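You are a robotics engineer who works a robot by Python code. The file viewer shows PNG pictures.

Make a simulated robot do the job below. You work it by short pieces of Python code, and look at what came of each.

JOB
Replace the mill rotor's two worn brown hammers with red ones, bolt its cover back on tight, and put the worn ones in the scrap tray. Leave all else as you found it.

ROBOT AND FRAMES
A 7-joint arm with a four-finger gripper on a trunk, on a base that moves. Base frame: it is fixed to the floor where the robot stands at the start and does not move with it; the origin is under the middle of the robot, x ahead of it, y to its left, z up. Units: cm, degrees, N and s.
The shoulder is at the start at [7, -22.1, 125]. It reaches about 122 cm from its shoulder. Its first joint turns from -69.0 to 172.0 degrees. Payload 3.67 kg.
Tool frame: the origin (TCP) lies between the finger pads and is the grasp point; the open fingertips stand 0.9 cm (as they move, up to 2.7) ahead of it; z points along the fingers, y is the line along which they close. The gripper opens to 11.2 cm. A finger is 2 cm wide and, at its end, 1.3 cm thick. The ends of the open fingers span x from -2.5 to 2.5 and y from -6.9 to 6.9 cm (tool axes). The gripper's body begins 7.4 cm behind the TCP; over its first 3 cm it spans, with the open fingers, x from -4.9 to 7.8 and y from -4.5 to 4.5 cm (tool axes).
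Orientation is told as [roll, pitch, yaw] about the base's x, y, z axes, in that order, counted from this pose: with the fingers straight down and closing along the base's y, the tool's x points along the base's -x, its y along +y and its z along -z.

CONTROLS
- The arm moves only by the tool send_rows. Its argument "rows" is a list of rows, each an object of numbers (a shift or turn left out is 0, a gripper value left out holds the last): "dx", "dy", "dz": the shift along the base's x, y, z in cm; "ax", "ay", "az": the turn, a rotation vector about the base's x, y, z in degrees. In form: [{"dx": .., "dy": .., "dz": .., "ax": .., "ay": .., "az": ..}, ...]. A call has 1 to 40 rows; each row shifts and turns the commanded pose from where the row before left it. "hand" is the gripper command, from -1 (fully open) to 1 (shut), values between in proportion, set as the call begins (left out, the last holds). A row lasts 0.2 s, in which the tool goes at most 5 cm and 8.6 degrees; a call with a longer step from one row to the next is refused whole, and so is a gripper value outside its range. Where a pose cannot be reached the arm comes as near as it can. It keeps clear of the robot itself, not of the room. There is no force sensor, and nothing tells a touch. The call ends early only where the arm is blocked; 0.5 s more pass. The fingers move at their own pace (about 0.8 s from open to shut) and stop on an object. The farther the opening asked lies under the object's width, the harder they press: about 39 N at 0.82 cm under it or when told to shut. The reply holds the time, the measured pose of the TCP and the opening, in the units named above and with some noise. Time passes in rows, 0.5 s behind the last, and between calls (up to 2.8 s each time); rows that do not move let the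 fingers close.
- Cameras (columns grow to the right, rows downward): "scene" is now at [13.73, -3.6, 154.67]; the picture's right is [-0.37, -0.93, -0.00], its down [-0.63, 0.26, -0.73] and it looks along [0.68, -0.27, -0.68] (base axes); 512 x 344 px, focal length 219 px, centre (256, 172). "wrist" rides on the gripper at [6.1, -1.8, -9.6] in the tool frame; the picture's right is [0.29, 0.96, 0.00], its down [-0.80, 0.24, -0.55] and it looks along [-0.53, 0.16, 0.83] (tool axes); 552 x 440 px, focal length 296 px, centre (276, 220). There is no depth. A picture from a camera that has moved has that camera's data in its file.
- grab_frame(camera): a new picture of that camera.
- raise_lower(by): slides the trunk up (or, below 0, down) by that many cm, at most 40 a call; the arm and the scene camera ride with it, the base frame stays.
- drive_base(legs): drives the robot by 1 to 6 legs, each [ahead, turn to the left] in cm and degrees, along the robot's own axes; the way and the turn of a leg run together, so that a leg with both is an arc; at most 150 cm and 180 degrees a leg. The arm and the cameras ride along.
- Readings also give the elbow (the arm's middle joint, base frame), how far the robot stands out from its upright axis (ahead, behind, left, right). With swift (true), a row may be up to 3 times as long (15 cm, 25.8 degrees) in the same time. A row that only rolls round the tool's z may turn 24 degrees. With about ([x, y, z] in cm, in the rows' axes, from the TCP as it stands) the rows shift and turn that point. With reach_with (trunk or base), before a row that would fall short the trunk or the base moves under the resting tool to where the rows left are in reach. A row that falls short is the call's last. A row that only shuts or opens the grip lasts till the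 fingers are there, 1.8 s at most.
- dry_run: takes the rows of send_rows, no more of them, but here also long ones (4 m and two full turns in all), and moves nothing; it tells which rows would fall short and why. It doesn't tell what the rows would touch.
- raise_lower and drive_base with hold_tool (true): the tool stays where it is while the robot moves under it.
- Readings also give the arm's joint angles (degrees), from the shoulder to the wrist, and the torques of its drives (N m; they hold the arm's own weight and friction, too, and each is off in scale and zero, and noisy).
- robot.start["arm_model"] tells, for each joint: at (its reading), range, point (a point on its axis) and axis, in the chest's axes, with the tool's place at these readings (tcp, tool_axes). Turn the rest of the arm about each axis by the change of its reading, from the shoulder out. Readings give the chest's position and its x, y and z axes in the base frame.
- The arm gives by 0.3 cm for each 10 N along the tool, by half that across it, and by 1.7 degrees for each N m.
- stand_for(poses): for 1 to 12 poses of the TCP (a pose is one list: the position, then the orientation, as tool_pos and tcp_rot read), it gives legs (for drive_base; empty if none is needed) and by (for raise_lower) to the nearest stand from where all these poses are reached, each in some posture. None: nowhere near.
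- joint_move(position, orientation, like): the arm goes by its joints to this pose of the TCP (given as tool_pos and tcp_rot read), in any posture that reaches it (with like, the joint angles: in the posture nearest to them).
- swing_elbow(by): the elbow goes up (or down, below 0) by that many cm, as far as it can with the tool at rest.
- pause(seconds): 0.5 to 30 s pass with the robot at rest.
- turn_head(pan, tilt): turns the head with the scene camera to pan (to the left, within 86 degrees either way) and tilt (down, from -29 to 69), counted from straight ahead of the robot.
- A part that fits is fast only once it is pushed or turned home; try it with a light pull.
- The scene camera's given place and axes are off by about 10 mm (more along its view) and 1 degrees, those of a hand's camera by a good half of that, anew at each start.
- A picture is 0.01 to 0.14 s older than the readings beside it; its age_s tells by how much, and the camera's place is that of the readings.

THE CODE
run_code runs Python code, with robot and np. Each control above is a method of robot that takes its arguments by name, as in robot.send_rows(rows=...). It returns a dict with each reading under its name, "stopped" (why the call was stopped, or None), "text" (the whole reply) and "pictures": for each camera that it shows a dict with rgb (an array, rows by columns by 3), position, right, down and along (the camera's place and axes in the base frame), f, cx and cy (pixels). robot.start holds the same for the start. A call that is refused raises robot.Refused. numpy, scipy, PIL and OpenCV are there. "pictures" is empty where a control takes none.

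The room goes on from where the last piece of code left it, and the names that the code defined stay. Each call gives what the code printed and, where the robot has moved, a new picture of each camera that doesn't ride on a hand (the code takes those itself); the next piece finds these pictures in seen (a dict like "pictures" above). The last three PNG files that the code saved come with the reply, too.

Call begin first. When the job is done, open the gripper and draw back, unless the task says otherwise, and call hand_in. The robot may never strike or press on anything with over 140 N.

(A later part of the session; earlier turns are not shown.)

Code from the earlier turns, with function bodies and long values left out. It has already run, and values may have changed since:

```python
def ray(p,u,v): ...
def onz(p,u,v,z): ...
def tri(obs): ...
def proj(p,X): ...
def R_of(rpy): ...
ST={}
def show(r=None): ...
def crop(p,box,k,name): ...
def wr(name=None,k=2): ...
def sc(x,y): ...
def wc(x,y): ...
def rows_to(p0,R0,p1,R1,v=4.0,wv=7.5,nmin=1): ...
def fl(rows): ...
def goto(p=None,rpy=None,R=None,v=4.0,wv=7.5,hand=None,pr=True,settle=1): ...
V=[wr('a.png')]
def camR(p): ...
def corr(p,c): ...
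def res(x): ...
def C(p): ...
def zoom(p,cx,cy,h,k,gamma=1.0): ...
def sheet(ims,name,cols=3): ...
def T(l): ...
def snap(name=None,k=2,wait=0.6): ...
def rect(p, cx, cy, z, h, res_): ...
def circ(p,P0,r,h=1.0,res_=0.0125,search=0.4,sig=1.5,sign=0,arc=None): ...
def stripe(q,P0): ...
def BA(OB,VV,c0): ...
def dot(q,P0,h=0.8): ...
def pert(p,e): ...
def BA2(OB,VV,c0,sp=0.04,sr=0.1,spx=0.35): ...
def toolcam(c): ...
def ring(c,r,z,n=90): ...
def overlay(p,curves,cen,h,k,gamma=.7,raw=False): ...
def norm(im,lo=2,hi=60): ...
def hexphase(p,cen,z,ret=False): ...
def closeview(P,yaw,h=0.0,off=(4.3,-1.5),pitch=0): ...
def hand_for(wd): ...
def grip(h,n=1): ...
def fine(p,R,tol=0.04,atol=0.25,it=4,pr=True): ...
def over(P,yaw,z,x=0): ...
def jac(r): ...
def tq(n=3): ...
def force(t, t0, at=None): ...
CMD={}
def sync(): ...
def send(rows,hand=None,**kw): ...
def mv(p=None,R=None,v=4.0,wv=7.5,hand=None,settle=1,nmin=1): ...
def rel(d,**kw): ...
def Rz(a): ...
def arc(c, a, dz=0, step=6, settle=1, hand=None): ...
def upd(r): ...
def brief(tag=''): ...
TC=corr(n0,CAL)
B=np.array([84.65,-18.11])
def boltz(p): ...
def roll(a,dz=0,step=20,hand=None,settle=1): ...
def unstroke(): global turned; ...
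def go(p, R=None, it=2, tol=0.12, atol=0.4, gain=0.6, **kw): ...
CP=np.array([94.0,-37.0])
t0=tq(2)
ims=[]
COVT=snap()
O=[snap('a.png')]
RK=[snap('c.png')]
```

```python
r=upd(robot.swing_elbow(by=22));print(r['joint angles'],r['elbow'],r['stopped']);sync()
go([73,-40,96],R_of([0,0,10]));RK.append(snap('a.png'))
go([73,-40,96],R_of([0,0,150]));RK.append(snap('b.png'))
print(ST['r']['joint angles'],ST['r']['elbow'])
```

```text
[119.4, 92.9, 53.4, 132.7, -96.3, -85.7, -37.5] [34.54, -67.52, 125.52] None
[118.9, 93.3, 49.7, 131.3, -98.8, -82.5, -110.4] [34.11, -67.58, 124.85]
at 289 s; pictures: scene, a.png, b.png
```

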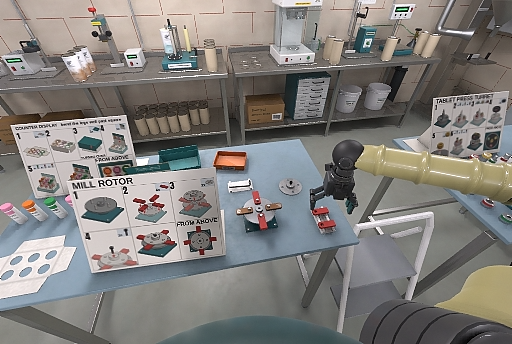

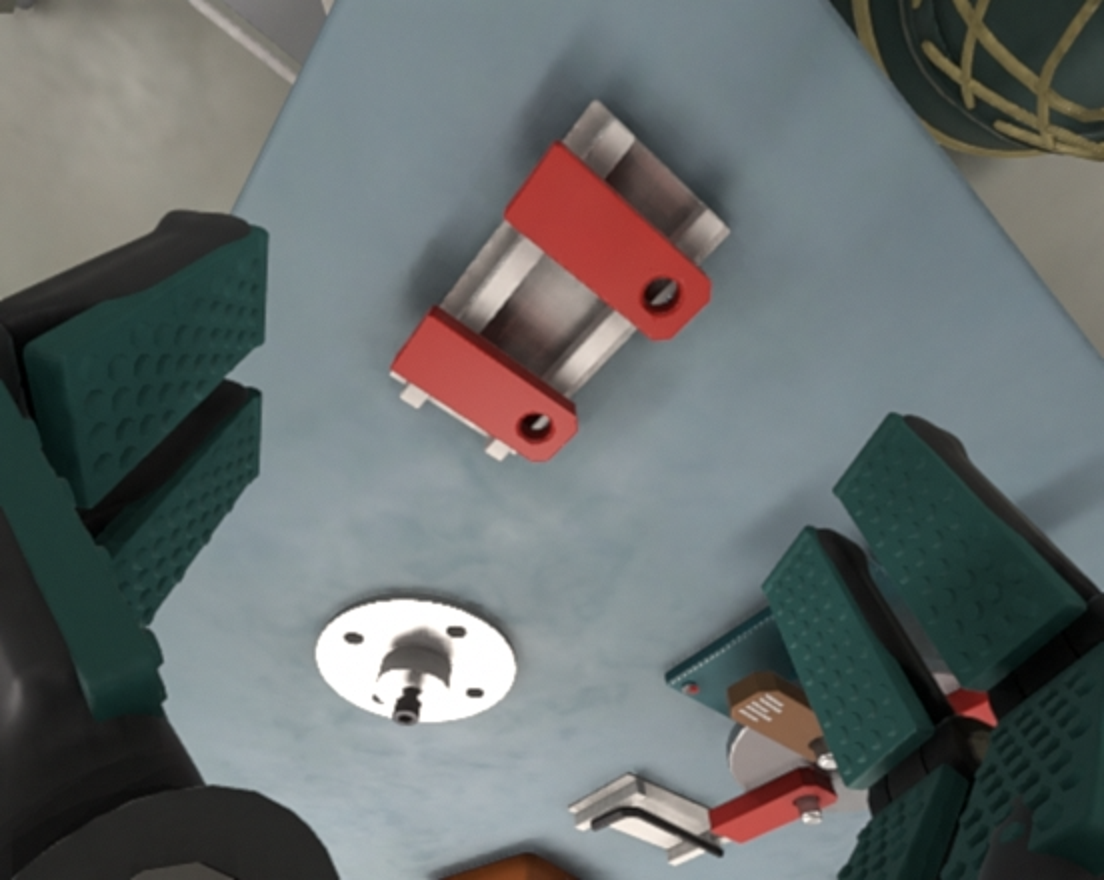

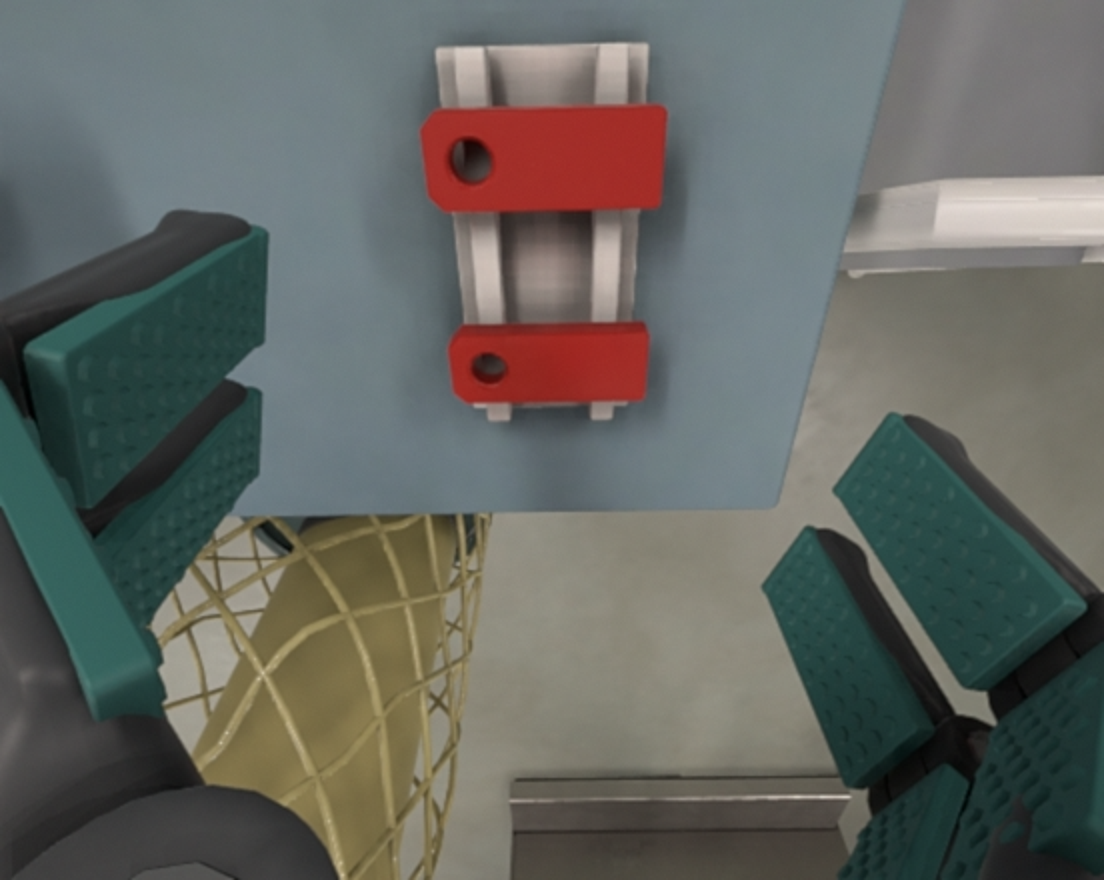

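```python
print(ST['r']['trunk travel left (down, up)'],ST['r']['chest position'])
for n,l in dict(holeA=[(433,270),(536,428),(471,161)],holeB=[(597,319),(661,295),(489,368)],A1=[(428,102),(391,371),(667,108)],A2=[(504,126),(435,314),(661,208)],B1=[(617,166),(504,215),(649,330)],B2=[(686,189),(557,145),(645,401)]).items():
    print(n,T(list(zip(RK,l))))
for n,l in dict(pR=[(603,184),(686,313)],pN=[(677,347),(564,425)],pL=[(526,417),(432,324)],pF=[(434,277),(551,183)],thr=[(560,305),(558,309)]).items():
    print(n,T(list(zip([O[0],O[2]],l))))
def hammer(hole,ang,z,Lo=5.2,Li=1.35,Wd=1.2,ch=0.45):
    a=np.radians(ang);u=np.array([np.cos(a),np.sin(a)]);n=np.array([-u[1],u[0]])
    pts=[(Lo,Wd),(-Li+ch,Wd),(-Li,Wd-ch),(-Li,-Wd+ch),(-Li+ch,-Wd),(Lo,-Wd),(Lo,Wd)]
    return np.array([[*(np.array(hole[:2])+a_*u+b_*n),z] for a_,b_ in pts])
PIN={k:B+3.6*np.array([np.cos(np.radians(a)),np.sin(np.radians(a))]) for k,a in dict(F=-11.9,L=78.1,N=168.1,R=258.1).items()}
PA=dict(F=-11.9,L=78.1,N=168.1,R=258.1)
print(PIN)
cur=[hammer(PIN[k],PA[k],91.25) for k in 'FL']+[hammer(PIN[k],PA[k],90.45) for k in 'FL']+[ring(B,6.2,90.45)]+[np.vstack([ring(PIN[k],0.28,92.1)]) for k in PIN]
sheet([overlay(O[0],cur,[*B,91],130,3),overlay(O[2],cur,[*B,91],130,3)],'a.png',cols=2)
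```

```text
[-72.1, 11.9] [25.66, 6.68, 127.36]
holeA (array([ 77.35877795, -38.5018316 ,  87.64076654]), array([0.07, 0.06, 0.02]))
holeB (array([ 71.40282036, -37.25555793,  87.56456572]), array([0.07, 0.03, 0.04]))
A1 (array([ 77.42853823, -43.63363535,  87.84510643]), array([0.06, 0.04, 0.04]))
A2 (array([ 75.09297558, -43.16900641,  87.66336856]), array([0.06, 0.12, 0.06]))
B1 (array([ 71.50416575, -42.42622026,  87.50207098]), array([0.02, 0.03, 0.01]))
B2 (array([ 69.21445296, -41.97276618,  87.81386843]), array([0.08, 0.04, 0.04]))
pR (array([ 83.94415243, -21.64323241,  91.94048433]), array([0., 0.]))
pN (array([ 81.15678598, -17.41719474,  91.8908819 ]), array([0.01, 0.01]))
pL (array([ 85.39722654, -14.59183711,  91.84475328]), array([0.01, 0.01]))
pF (array([ 88.18241704, -18.85967105,  91.87571152]), array([0., 0.]))
thr (array([ 84.66384327, -18.12151419,  91.18963195]), array([0.01, 0.01]))
{'F': array([ 88.17263235, -18.85233507]), 'L': array([ 85.39233507, -14.58736765]), 'N': array([ 81.12736765, -17.36766493]), 'R': array([ 83.90766493, -21.63263235])}
at 289 s; pictures: a.png
```

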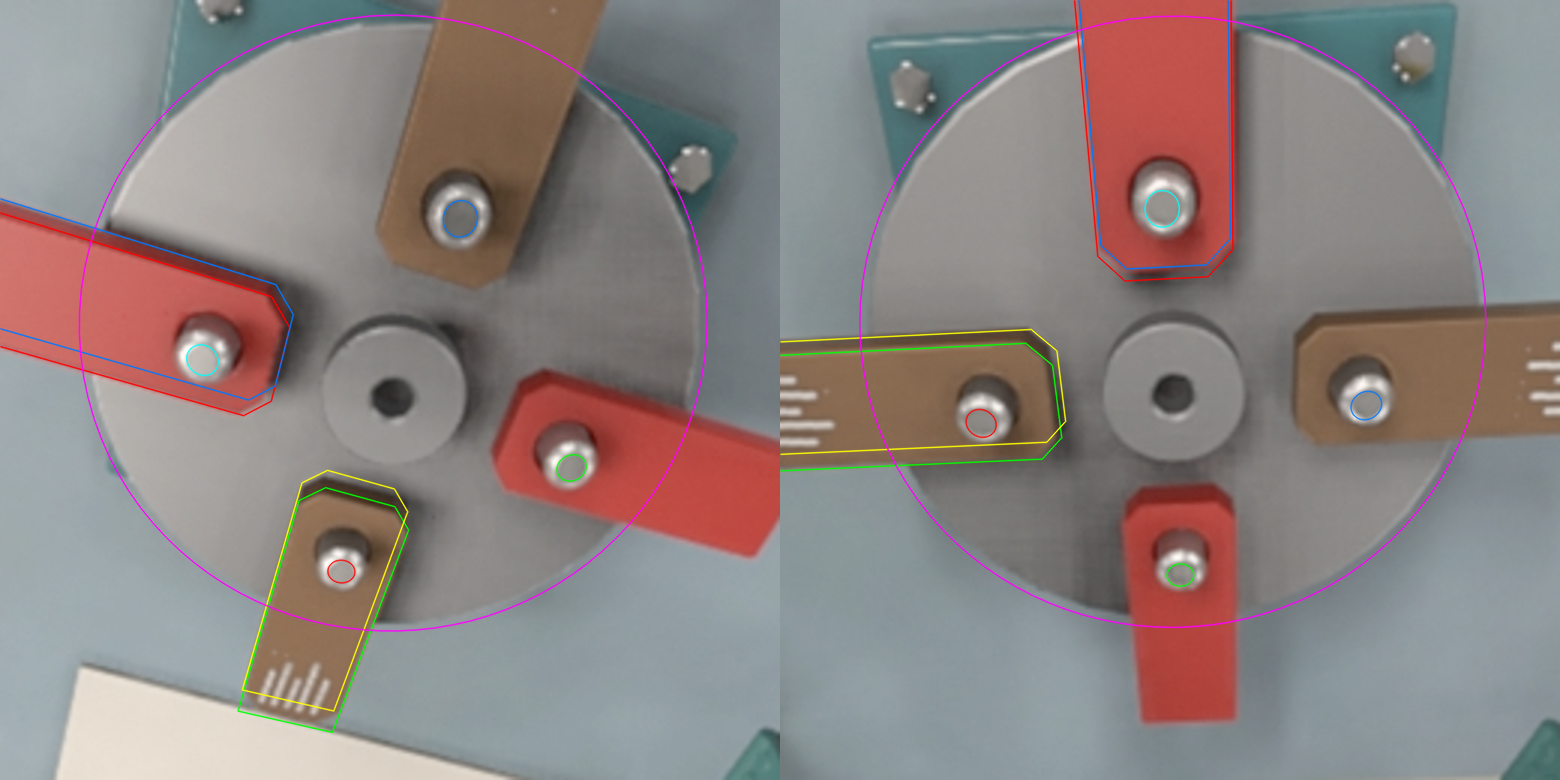

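```python
print(T([(V[2],(820,522)),(O[0],(714,578)),(RK[0],(481,773))]))
for uv in [(700,880),(760,690)]: print(ray(C(V[2]),*wc(*uv)))
def U(a): return np.array([np.cos(np.radians(a)),np.sin(np.radians(a))])
def yaw_now(): return ST['rpy'][2]
def hp(k,d=2.0): return PIN[k]+d*U(PA[k])
go([78,-32,102],R_of([0,0,78.1]),it=0,hand=hand_for(3.8))
go([*hp('R'),96],R_of([0,0,78.1]));brief()
go([*hp('R'),94.2],v=1,it=1);t0=tq(1)
rel([0,0,93.35-ST['pos'][2]],v=0.4,settle=2);brief();print(force(tq(1),t0))
snap('a.png',wait=0)
grip(1,2);brief('shut');print(force(tq(1),t0))
for dz in (0.4,0.6,0.8):
    rel([0,0,dz],v=0.25,settle=2);print(ST['pos'].round(2),force(tq(1),t0))
snap('b.png',wait=0)
```

```text
(array([74.61837574, -1.54542866, 85.95384672]), array([0.16, 0.12, 0.04]))
(array([ 84.29719611, -26.38596573, 110.29878303]), array([ 0.00496287,  0.94881013, -0.31580803]))
(array([ 84.29719611, -26.38596573, 110.29878303]), array([-0.13171187,  0.84953743, -0.51082104]))
 pos [ 83.38 -23.75  95.92] rot [0.1, -0.2, 78.3] w 3.8 cmd [ 83.65 -23.76  95.96] tq [30.81, -13.1, 15.22, -1.75, 0.23, 0.13, -0.19] q7 -19.3
 pos [ 83.54 -23.65  93.32] rot [-0.2, 0.4, 78.3] w 3.8 cmd [ 83.56 -23.67  93.36] tq [30.04, -12.56, 15.09, -0.77, 0.32, 0.21, -0.2] q7 -18.1
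[0.2 0.  0.8]
shut pos [ 83.53 -23.64  93.31] rot [-0.2, 0.4, 78.3] w 2.4 cmd [ 83.56 -23.67  93.36] tq [30.41, -12.69, 15.16, -1.4, 0.23, 0.17, -0.16] q7 -18.1
[ 0.3 -0.4  0.3]
[ 83.43 -23.51  93.63] [ 0.1 -0.6  0.6]
[ 83.47 -23.6   94.38] [-0.1 -0.3 -0.5]
[ 83.6  -23.65  95.15] [ 0.3 -0.3 -0.3]
at 305 s; pictures: scene, a.png, b.png
```

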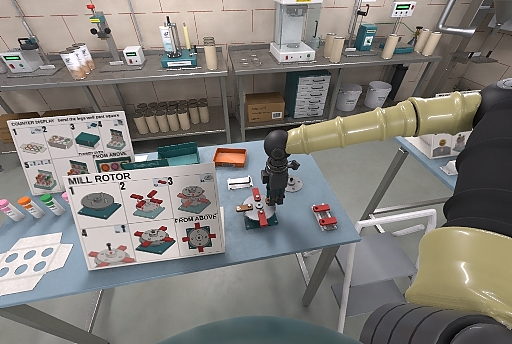

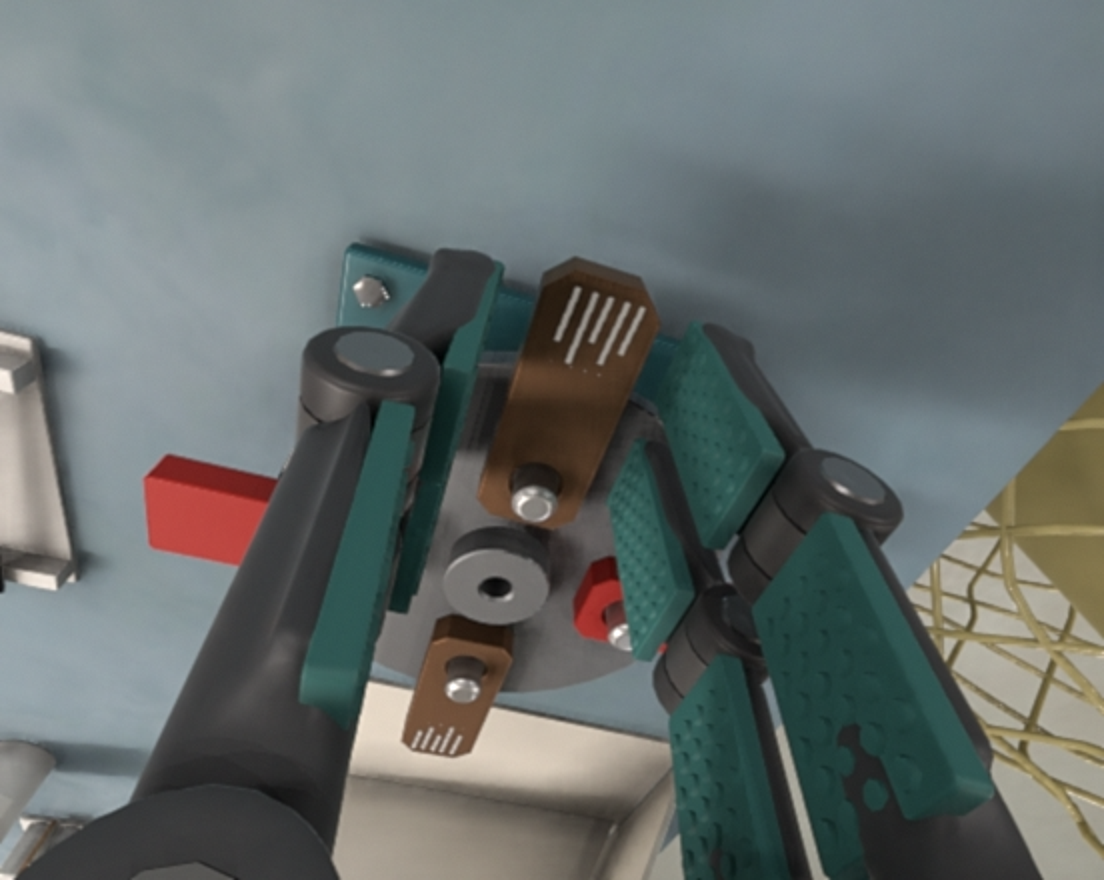

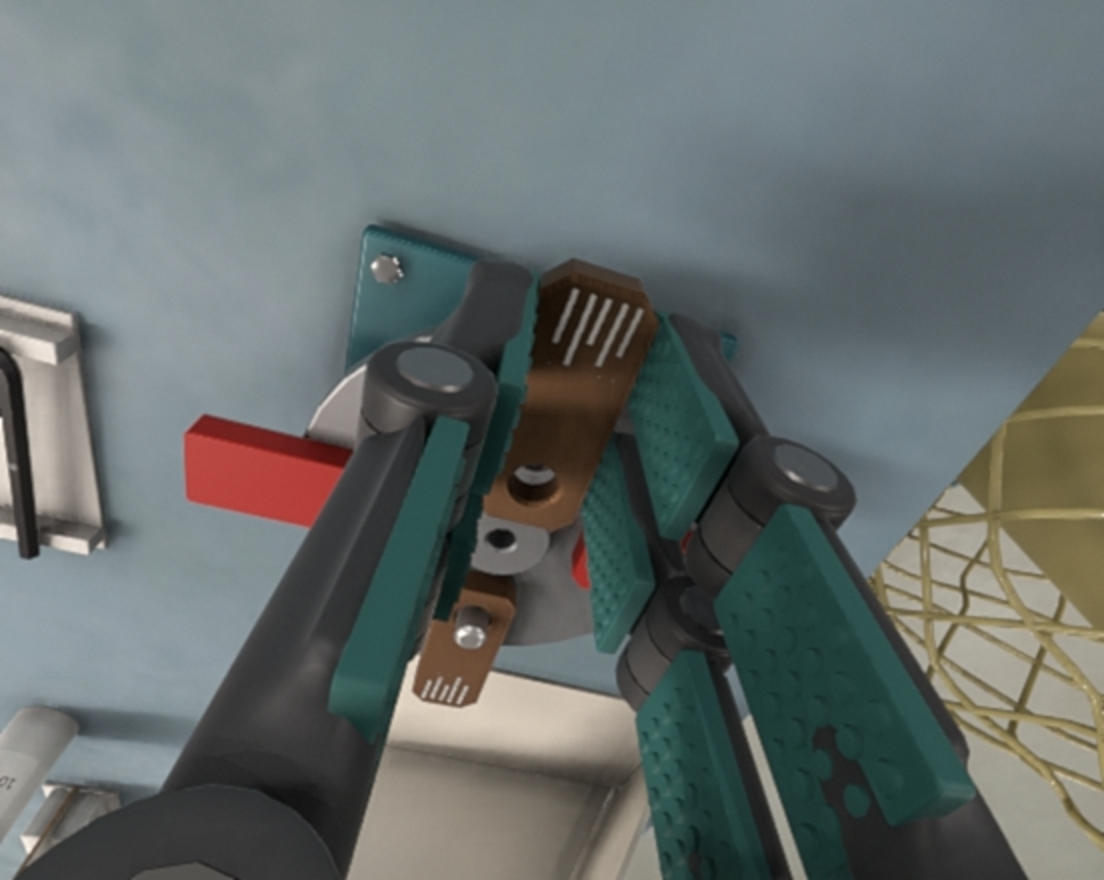

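```python
def touch(z0,t0=None,step=0.15,thr=3.5,n=8,pr=True):
    t0=tq(2) if t0 is None else t0
    rel([0,0,z0-ST['pos'][2]],v=0.5,settle=2)
    for k in range(n):
        f=force(tq(1),t0)
        if pr: print(CMD['p'][2].round(2),ST['pos'].round(2),f)
        if f[2]>thr: return True
        rel([0,0,-step],settle=2)
    return False
W1P=np.array([106.0,-42.0]);W2P=np.array([107.0,-33.0])
rel([0,0,6],v=2);go([*W1P,101],it=0,v=3);go([*W1P,90],v=2,it=1);brief()
touch(88.85)
rel([0,0,0.08]);grip(hand_for(3.8),2);snap('a.png',wait=0);rel([0,0,2],v=1);rel([0,0,10])
go([*hp('R'),101],it=0)
go([*hp('L'),98],R_of([0,0,78.1]),v=2.5);brief()
sp=robot.grab_frame(camera='scene')['pictures']['scene']
crop(sp,(190,110,310,240),8,'c.png');snap('b.png')
```

```text
pos [105.85 -41.81  90.15] rot [-0.1, 0.4, 78.8] w 2.4 cmd [106.02 -42.11  90.05] tq [42.2, -9.84, 16.73, -4.77, 0.17, 0.27, -0.11] q7 -54.3
88.76 [106.08 -41.92  88.8 ] [ 0.2 -0.2 -0.6]
88.61 [106.11 -41.97  88.75] [0.4 0.2 2.9]
88.46 [106.08 -41.98  88.75] [1.2 0.1 4.2]
 pos [ 85.98 -12.45  98.04] rot [-0.1, 0.0, 78.3] w 3.72 cmd [ 86.04 -12.56  98.14] tq [34.92, -10.2, 15.68, -3.49, 0.14, 0.24, -0.19] q7 -9.2
at 329 s; pictures: scene, a.png, c.png, b.png
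```

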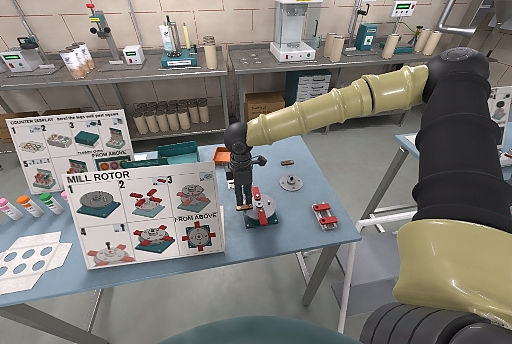

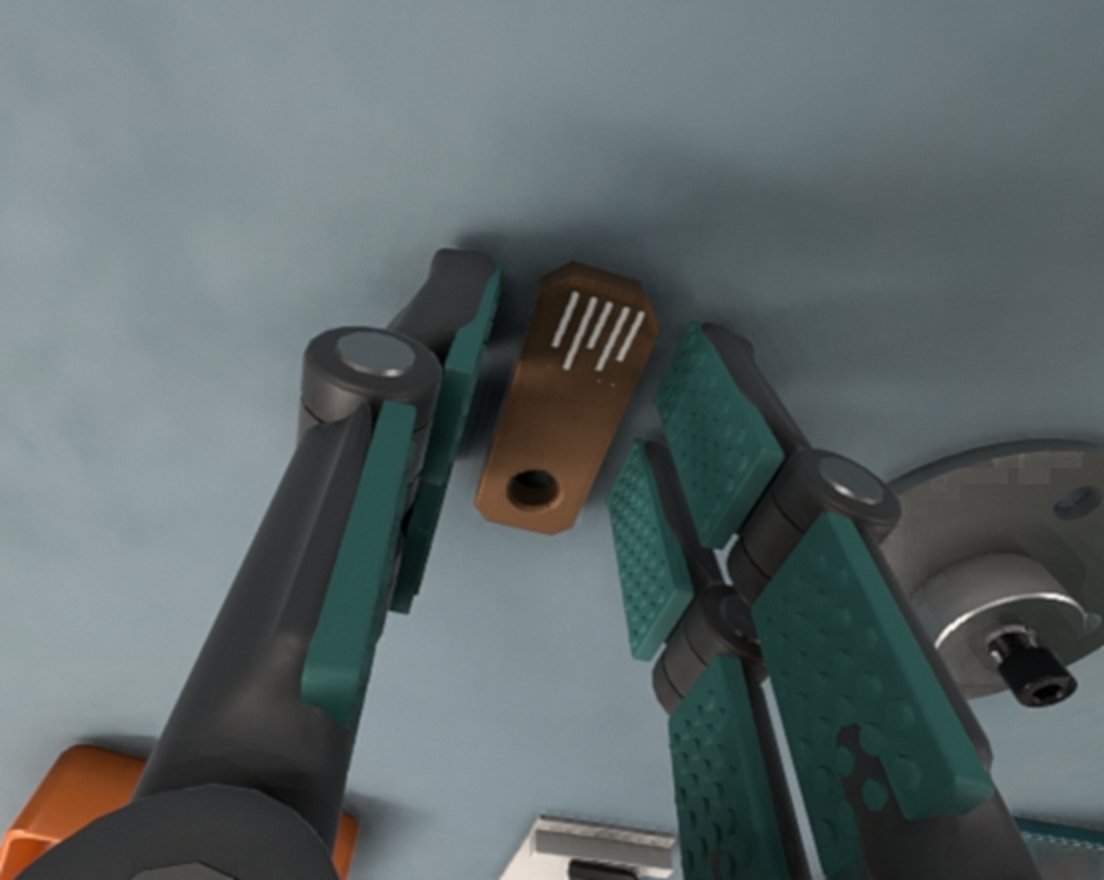

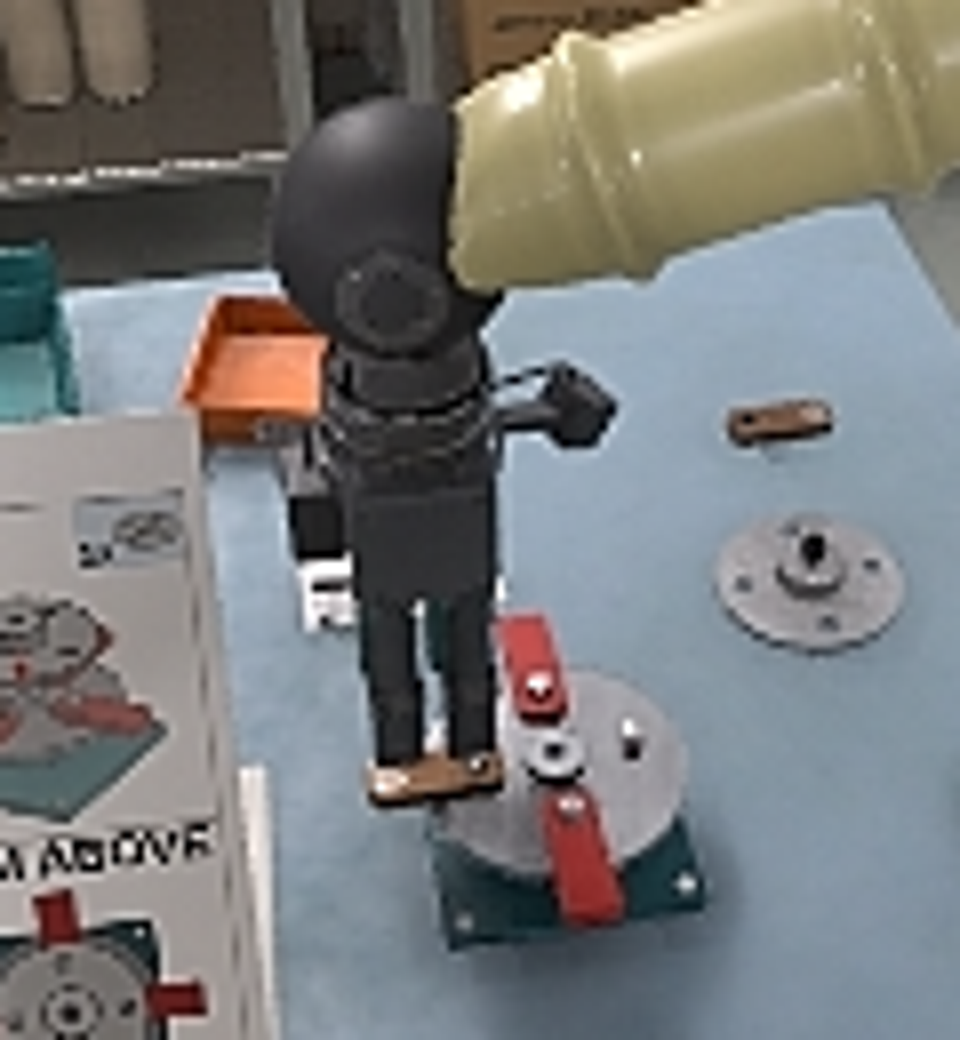

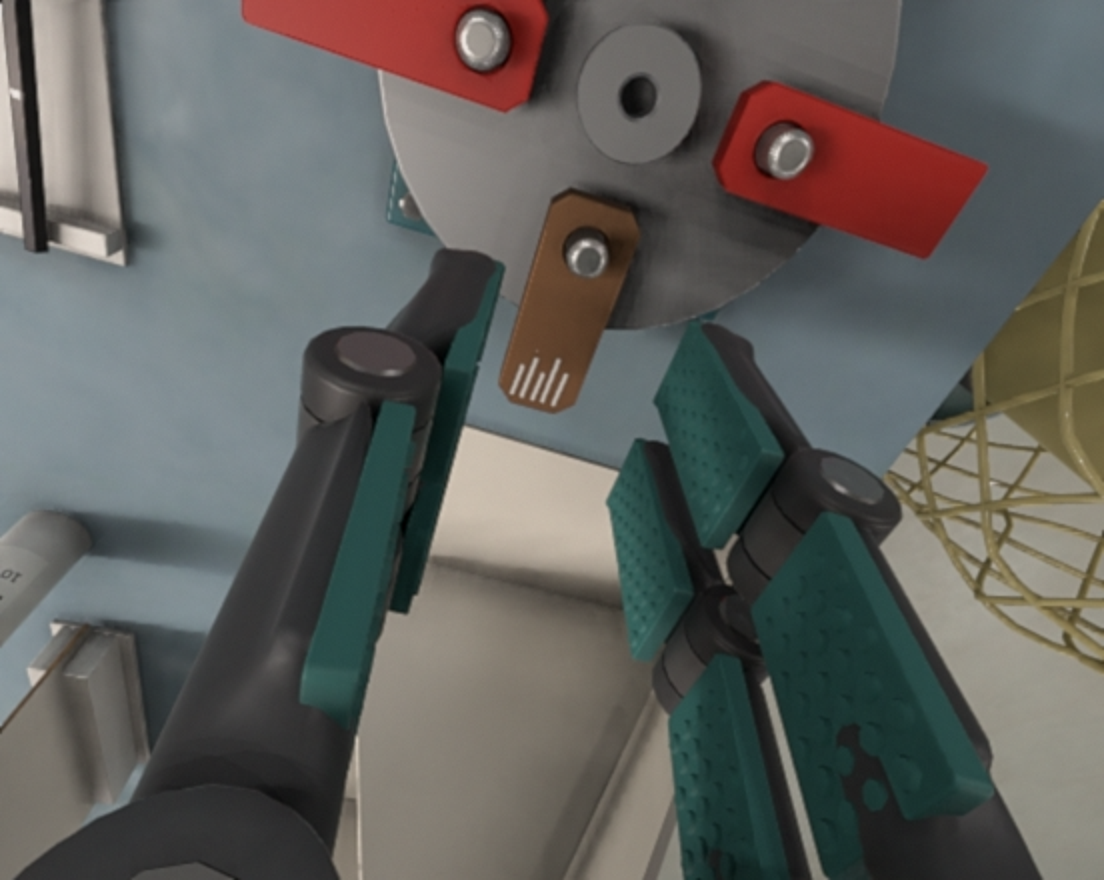

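```python
go([*hp('L'),94.2],v=1,it=1);t0=tq(1)
rel([0,0,93.35-ST['pos'][2]],v=0.4,settle=2);brief();print(force(tq(1),t0))
grip(1,2);brief('shut');print(force(tq(1),t0));LREF=snap('a.png',wait=0)
ok=True
for dz in (0.4,0.6,0.8):
    rel([0,0,dz],v=0.25,settle=2);f=force(tq(1),t0);print(ST['pos'].round(2),f)
    if abs(f[2])>8: ok=False;break
LREF2=snap('b.png',wait=0)
if ok and ST['w']>2:
    rel([0,0,5],v=2);go([*hp('R'),101],it=0,v=3);go([*W2P,101],it=0,v=3);go([*W2P,90],v=2,it=1);brief()
    touch(88.85)
    rel([0,0,0.08]);grip(hand_for(3.8),2);snap('c.png',wait=0);rel([0,0,2],v=1);rel([0,0,10])
```

```text
pos [ 85.8  -12.58  93.27] rot [-0.1, 0.0, 78.3] w 3.72 cmd [ 85.95 -12.56  93.32] tq [36.77, -8.16, 15.53, -1.76, 0.22, 0.23, -0.14] q7 -7.9
[ 0.4 -0.3 -0.9]
shut pos [ 85.77 -12.56  93.25] rot [-0.2, 0.0, 78.0] w 2.43 cmd [ 85.95 -12.56  93.32] tq [36.05, -9.12, 14.38, -2.54, -0.02, 0.34, -0.11] q7 -7.6
[-1.4 -1.4  0.3]
[ 85.81 -12.57  93.65] [ 0.5 -0.5 -1.4]
[ 85.82 -12.7   94.17] [-1.3 -2.3 -1.4]
[ 85.96 -12.51  95.14] [ 0.6 -0.5 -0.2]
 pos [106.96 -33.04  90.01] rot [-0.3, 0.0, 78.2] w 2.43 cmd [107. -33.  90.] tq [44.15, -8.39, 16.52, -4.3, 0.17, 0.13, -0.04] q7 -45.8
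88.95 [106.92 -32.93  88.85] [-0.3  0.1  1.3]
88.8 [106.84 -32.96  88.75] [-0.7  0.4  1. ]
88.65 [106.82 -33.    88.68] [-0.4  0.4  1.9]
88.5 [106.86 -32.98  88.68] [-1.4 -0.6  4.8]
at 357 s; pictures: scene, a.png, b.png, c.png
```

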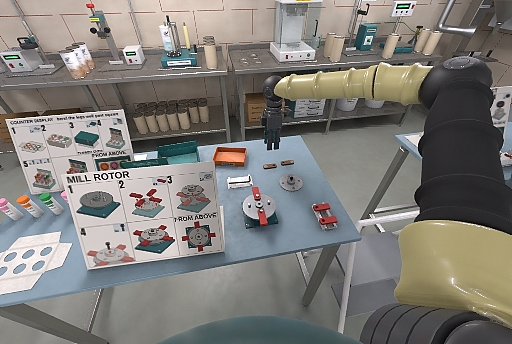

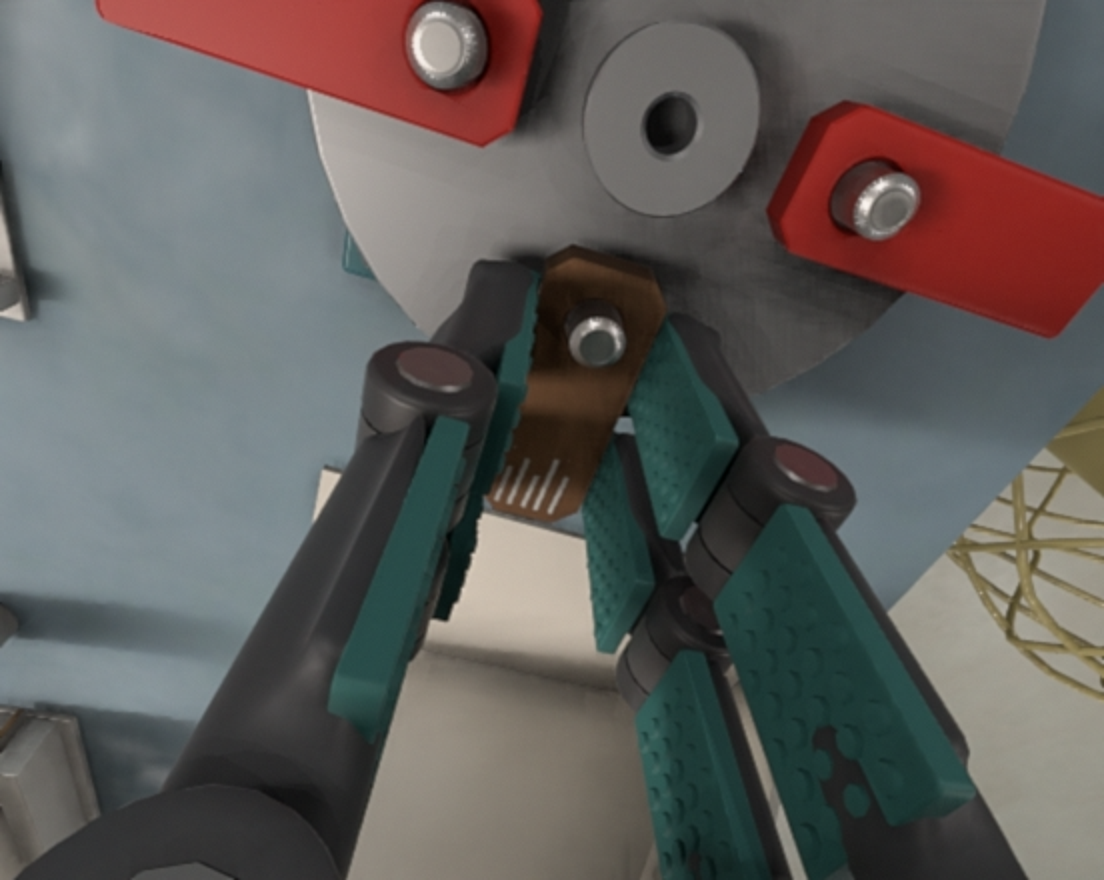

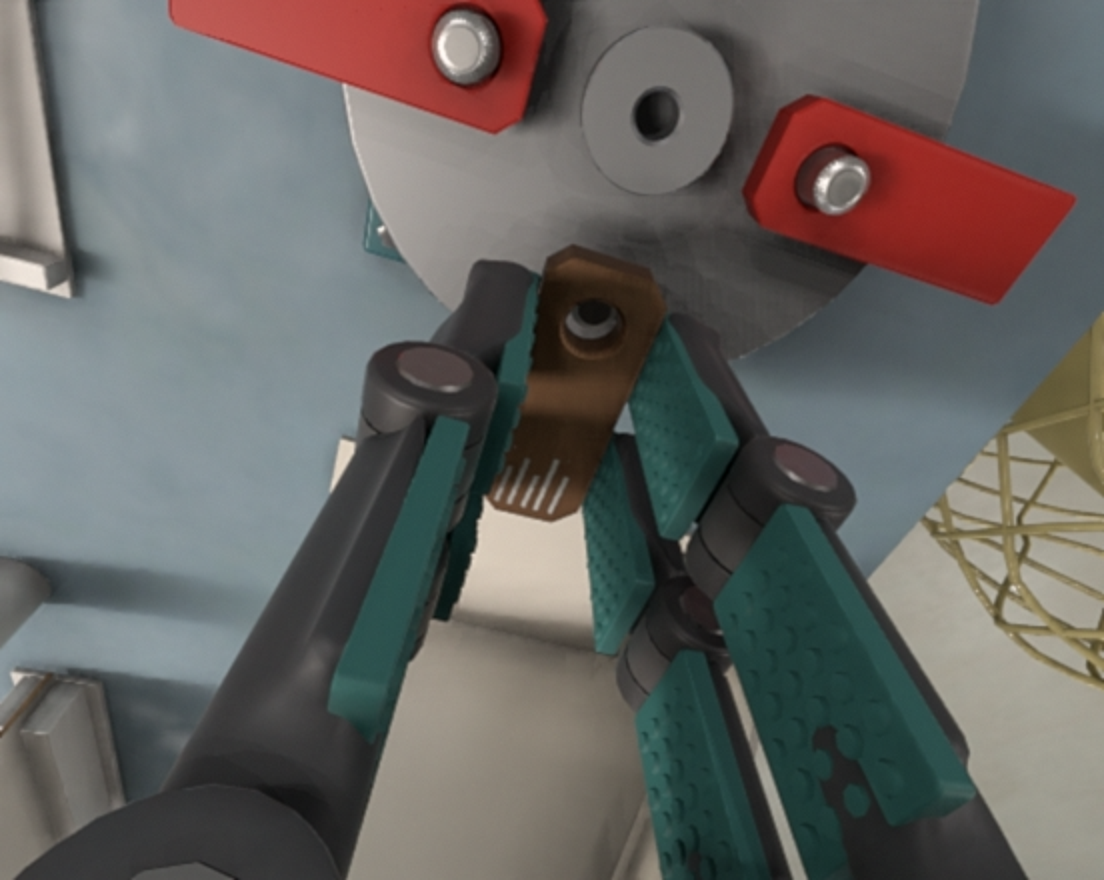

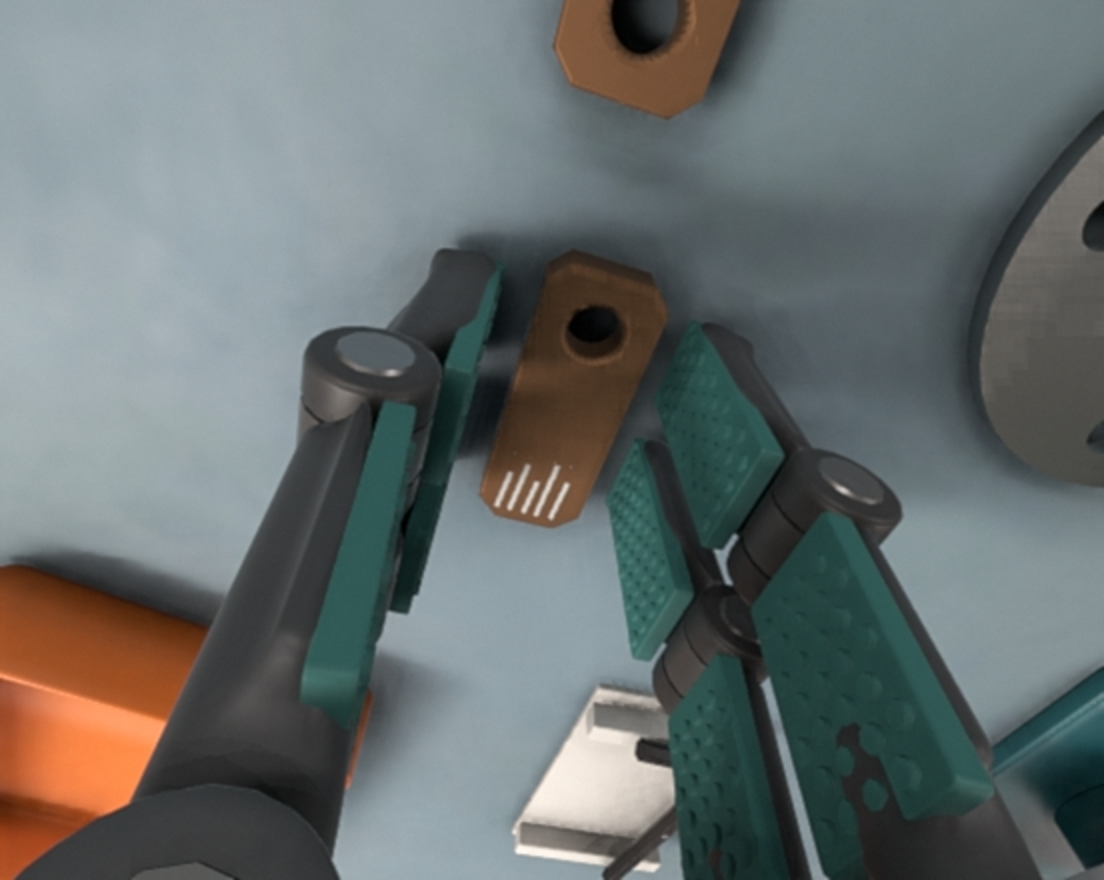

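```python
HA=np.array([77.36,-38.50]);aA=257.5;HB=np.array([71.40,-37.26]);aB=258.1
go([*(HA+2*U(aA)),101],R_of([0,0,78]),it=0);roll(aA-360-78);brief()
go([*(HA+2*U(aA)),91.5],R_of([0,0,aA]),v=2);brief()
p=snap('b.png')
sheet([overlay(p,[hammer(HA,aA,87.62,5.0,1.3),ring(HA,0.55,87.62),hammer(HB,aB,87.62,5.0,1.3)],[*(HA+2*U(aA)),87.6],100,5)],'a.png',cols=1)
```

```text
pos [ 76.83 -40.49 100.93] rot [0.1, 0.0, -102.8] w 3.75 cmd [ 76.93 -40.45 101.  ] tq [17.07, -24.11, 16.33, -0.69, 0.14, 0.25, -0.16] q7 140.9
 pos [ 76.94 -40.49  91.49] rot [0.1, 0.0, -102.7] w 3.75 cmd [ 77.03 -40.35  91.52] tq [17.72, -22.12, 15.57, 1.12, 0.2, 0.22, -0.19] q7 141.8
at 366 s; pictures: scene, b.png, a.png
```

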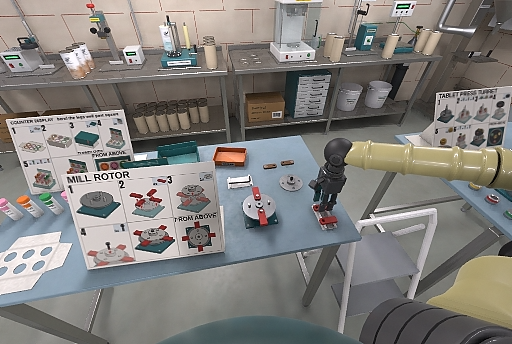

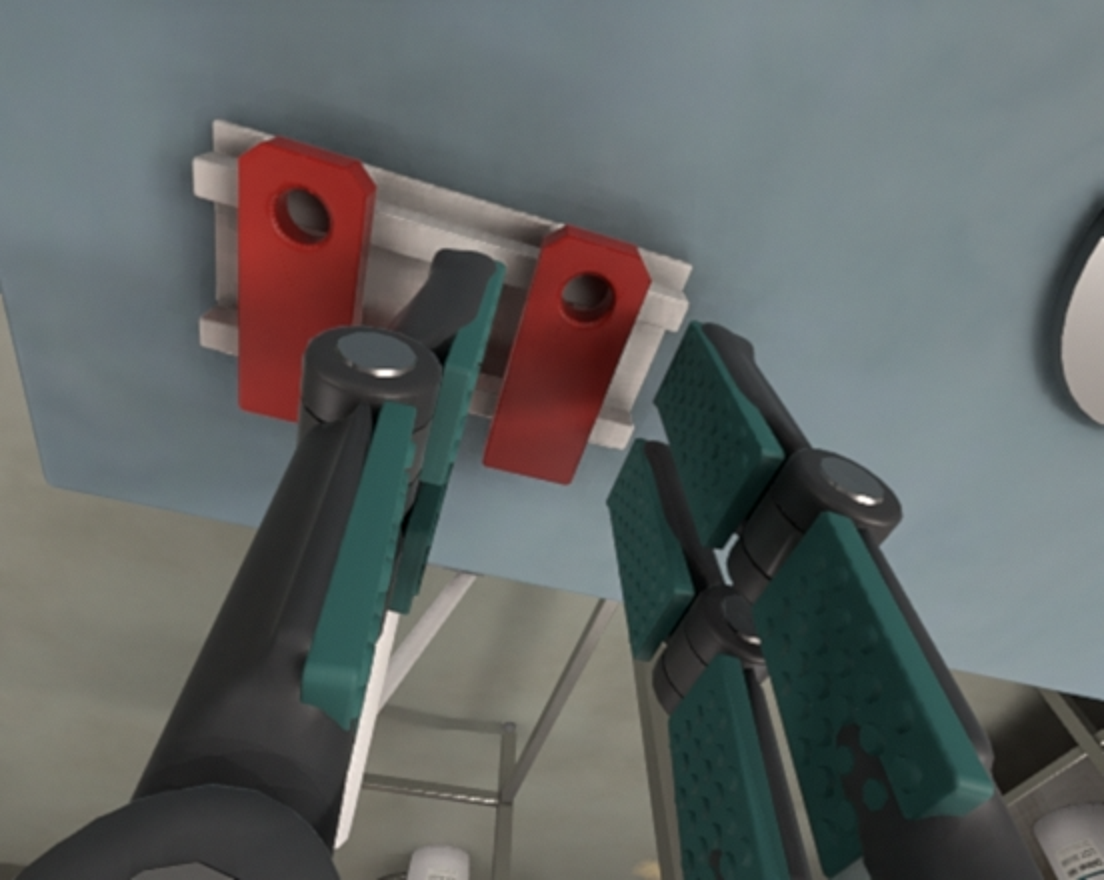

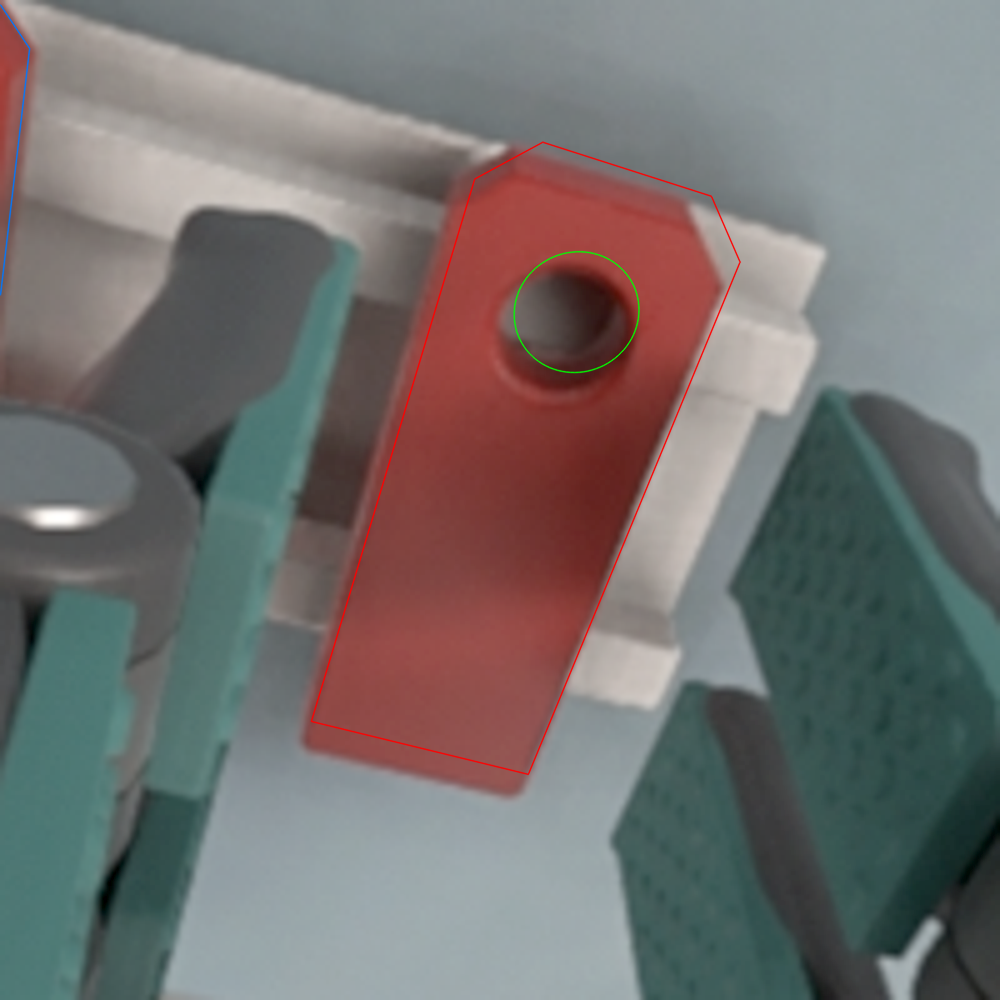

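```python
t0=tq(1);rel([*(0.15*U(aA)),0]);rel([0,0,89.85-ST['pos'][2]],v=0.4,settle=2);brief();print(force(tq(1),t0))
grip(1,2);brief('shut');print(force(tq(1),t0));gz=ST['pos'][2]
rel([0,0,2],v=0.5);rel([0,0,9]);brief()
roll(180,step=15);brief()
HG=snap('b.png')
def tooloverlay(p,curves,cen,h,k,gamma=.7):
    q=dict(TC);q['rgb']=p['rgb'];return overlay(q,curves,cen,h,k,gamma,raw=True)
zt=2.2
sheet([tooloverlay(x,[hammer([2,0],180,zt,5.0,1.2),ring([2,0],0.6,zt)],[1,0,zt],75,5) for x in (HG,LREF2)],'a.png',cols=2)
```

```text
pos [ 76.91 -40.58  90.05] rot [0.0, 0.0, -102.7] w 3.75 cmd [ 76.99 -40.5   89.95] tq [18.59, -20.76, 15.69, 1.78, 0.27, 0.2, -0.18] q7 142.0
[ 0.3 -0.3  0.4]
shut pos [ 76.78 -40.6   89.99] rot [-0.1, 0.0, -102.7] w 2.41 cmd [ 76.99 -40.5   89.95] tq [18.57, -21.56, 15.34, 0.71, 0.13, 0.3, -0.2] q7 141.9
[ 0.2 -0.5 -0.1]
 pos [ 76.94 -40.72 100.82] rot [-0.1, 0.1, -102.7] w 2.41 cmd [ 76.99 -40.5  100.95] tq [17.51, -25.32, 16.41, -0.19, 0.13, 0.32, -0.23] q7 140.5
 pos [ 76.92 -40.54 101.11] rot [-0.1, -0.2, 77.3] w 2.41 cmd [ 76.99 -40.5  100.95] tq [18.62, -26.51, 16.85, 0.14, 0.14, 0.21, -0.13] q7 -39.3
at 378 s; pictures: scene, b.png, a.png
```

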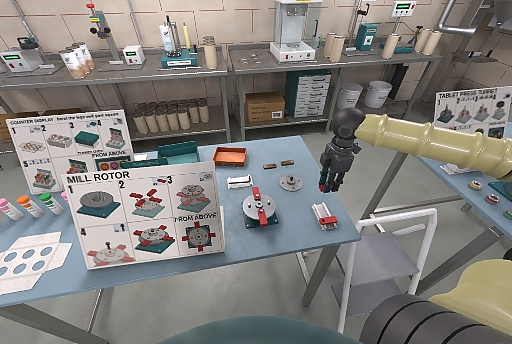

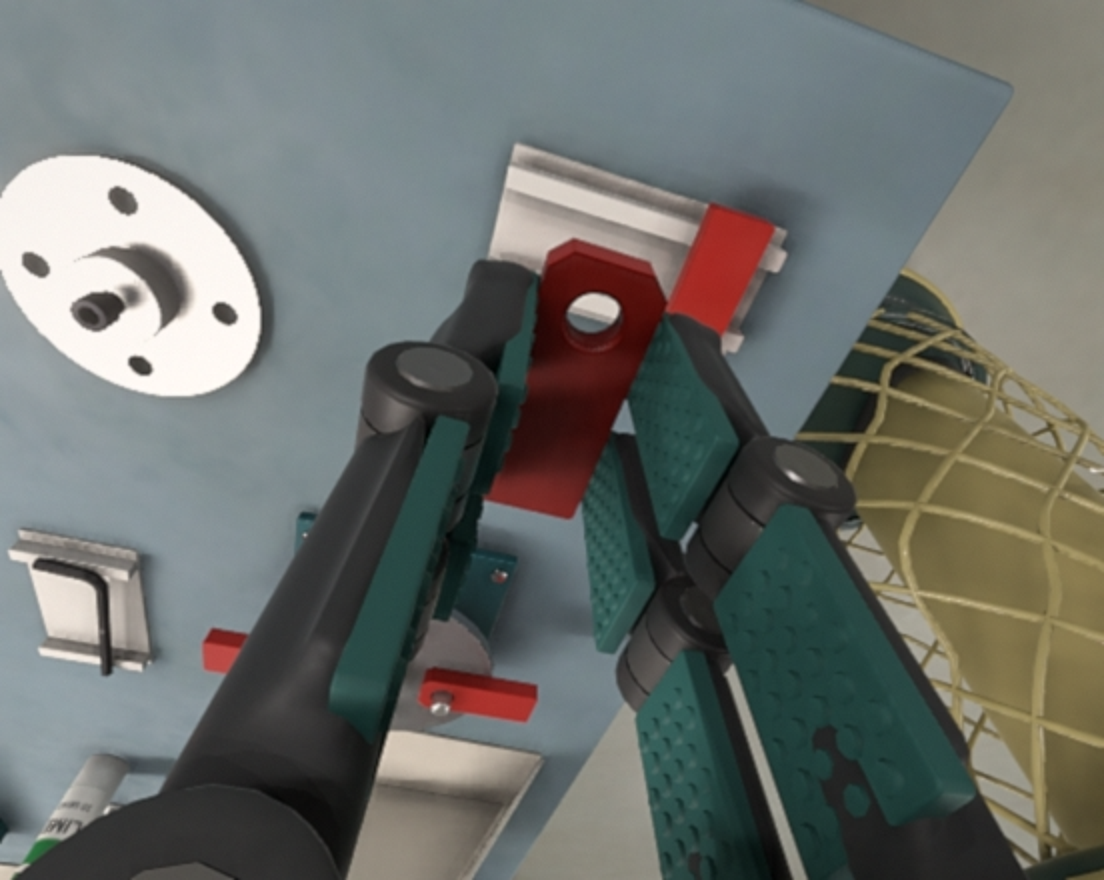

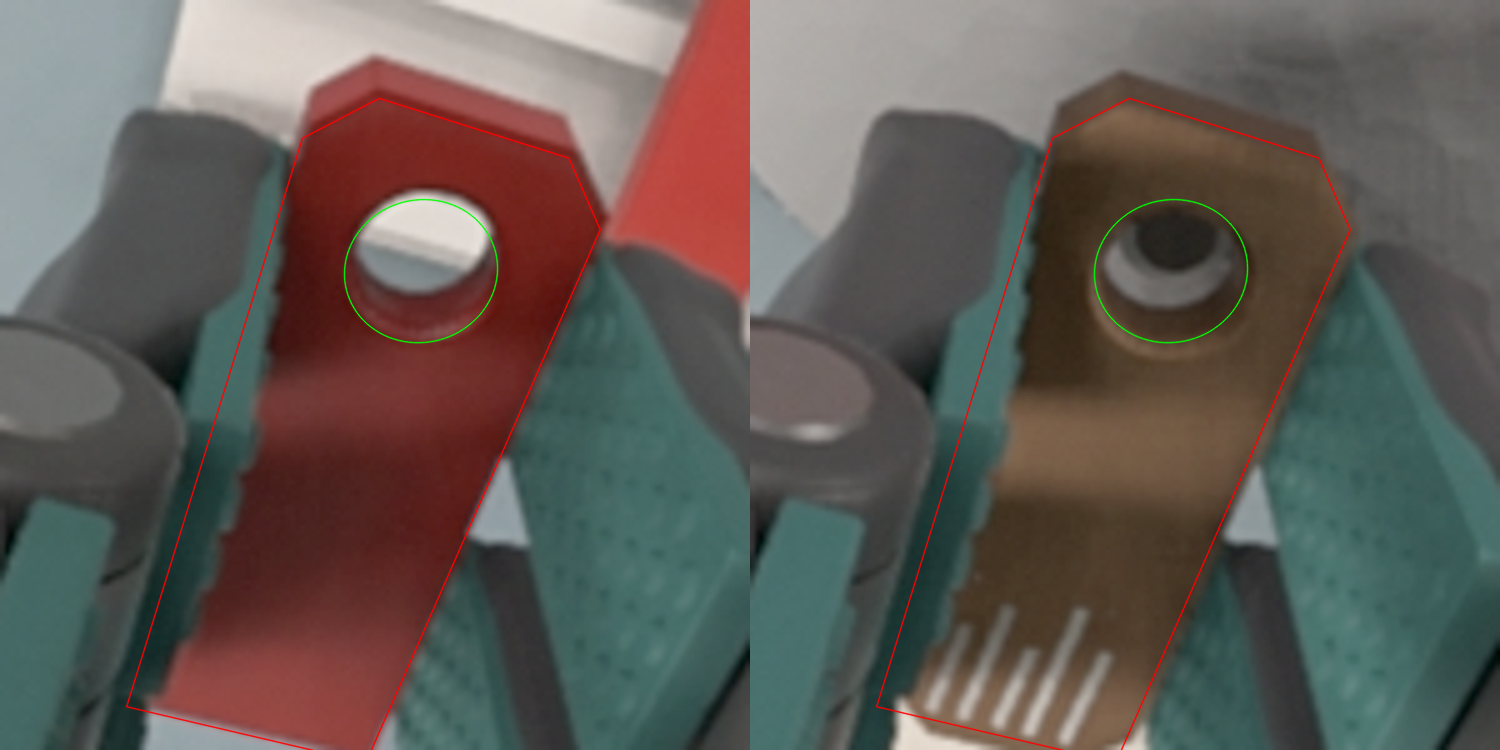

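```python
def t2w(p,X):
    q=C(p);return np.array(q['position'])+camR(q)@(camR(TC).T@(np.array(X,float)-TC['position']))
def boss(p,z=91.19):
    P,rr,vis,s_=circ(C(p),[*B,z],[1.42,1.46,1.5,1.54],h=2.2,res_=0.0125,search=0.4)
    return P,rr,vis
for p in O+[LREF,LREF2]:
    P,rr,vis=boss(p);print(P.round(2),rr)
go([*hp('R'),101],R_of([0,0,78.1]),it=0,v=3)
go([*hp('L',2.03),98],v=2.5,it=0)
go([*hp('L',2.03),95.7],v=1);brief()
p=snap('b.png');P,rr,vis=boss(p);print(P,rr)
hole=t2w(p,[2.03,0,3.1]);print('hole',hole.round(2),'err',(hole[:2]-(PIN['L']+P[:2]-B)).round(2))
sheet([vis],'a.png',cols=1)
```

```text
[ 84.64 -18.11  91.19] 1.42
[ 84.72 -18.1   91.19] 1.42
[ 84.65 -18.13  91.19] 1.42
[ 84.5  -18.07  91.19] 1.42
[ 84.62 -18.05  91.19] 1.42
 pos [ 85.86 -12.52  95.72] rot [0.0, 0.1, 77.9] w 2.41 cmd [ 85.91 -12.57  95.66] tq [36.78, -9.22, 15.21, -2.61, 0.16, 0.13, -0.22] q7 -8.5
[ 84.675  -18.1225  91.19  ] 1.42
hole [ 85.43 -14.55  92.61] err [0.01 0.05]
at 385 s; pictures: scene, b.png, a.png
```

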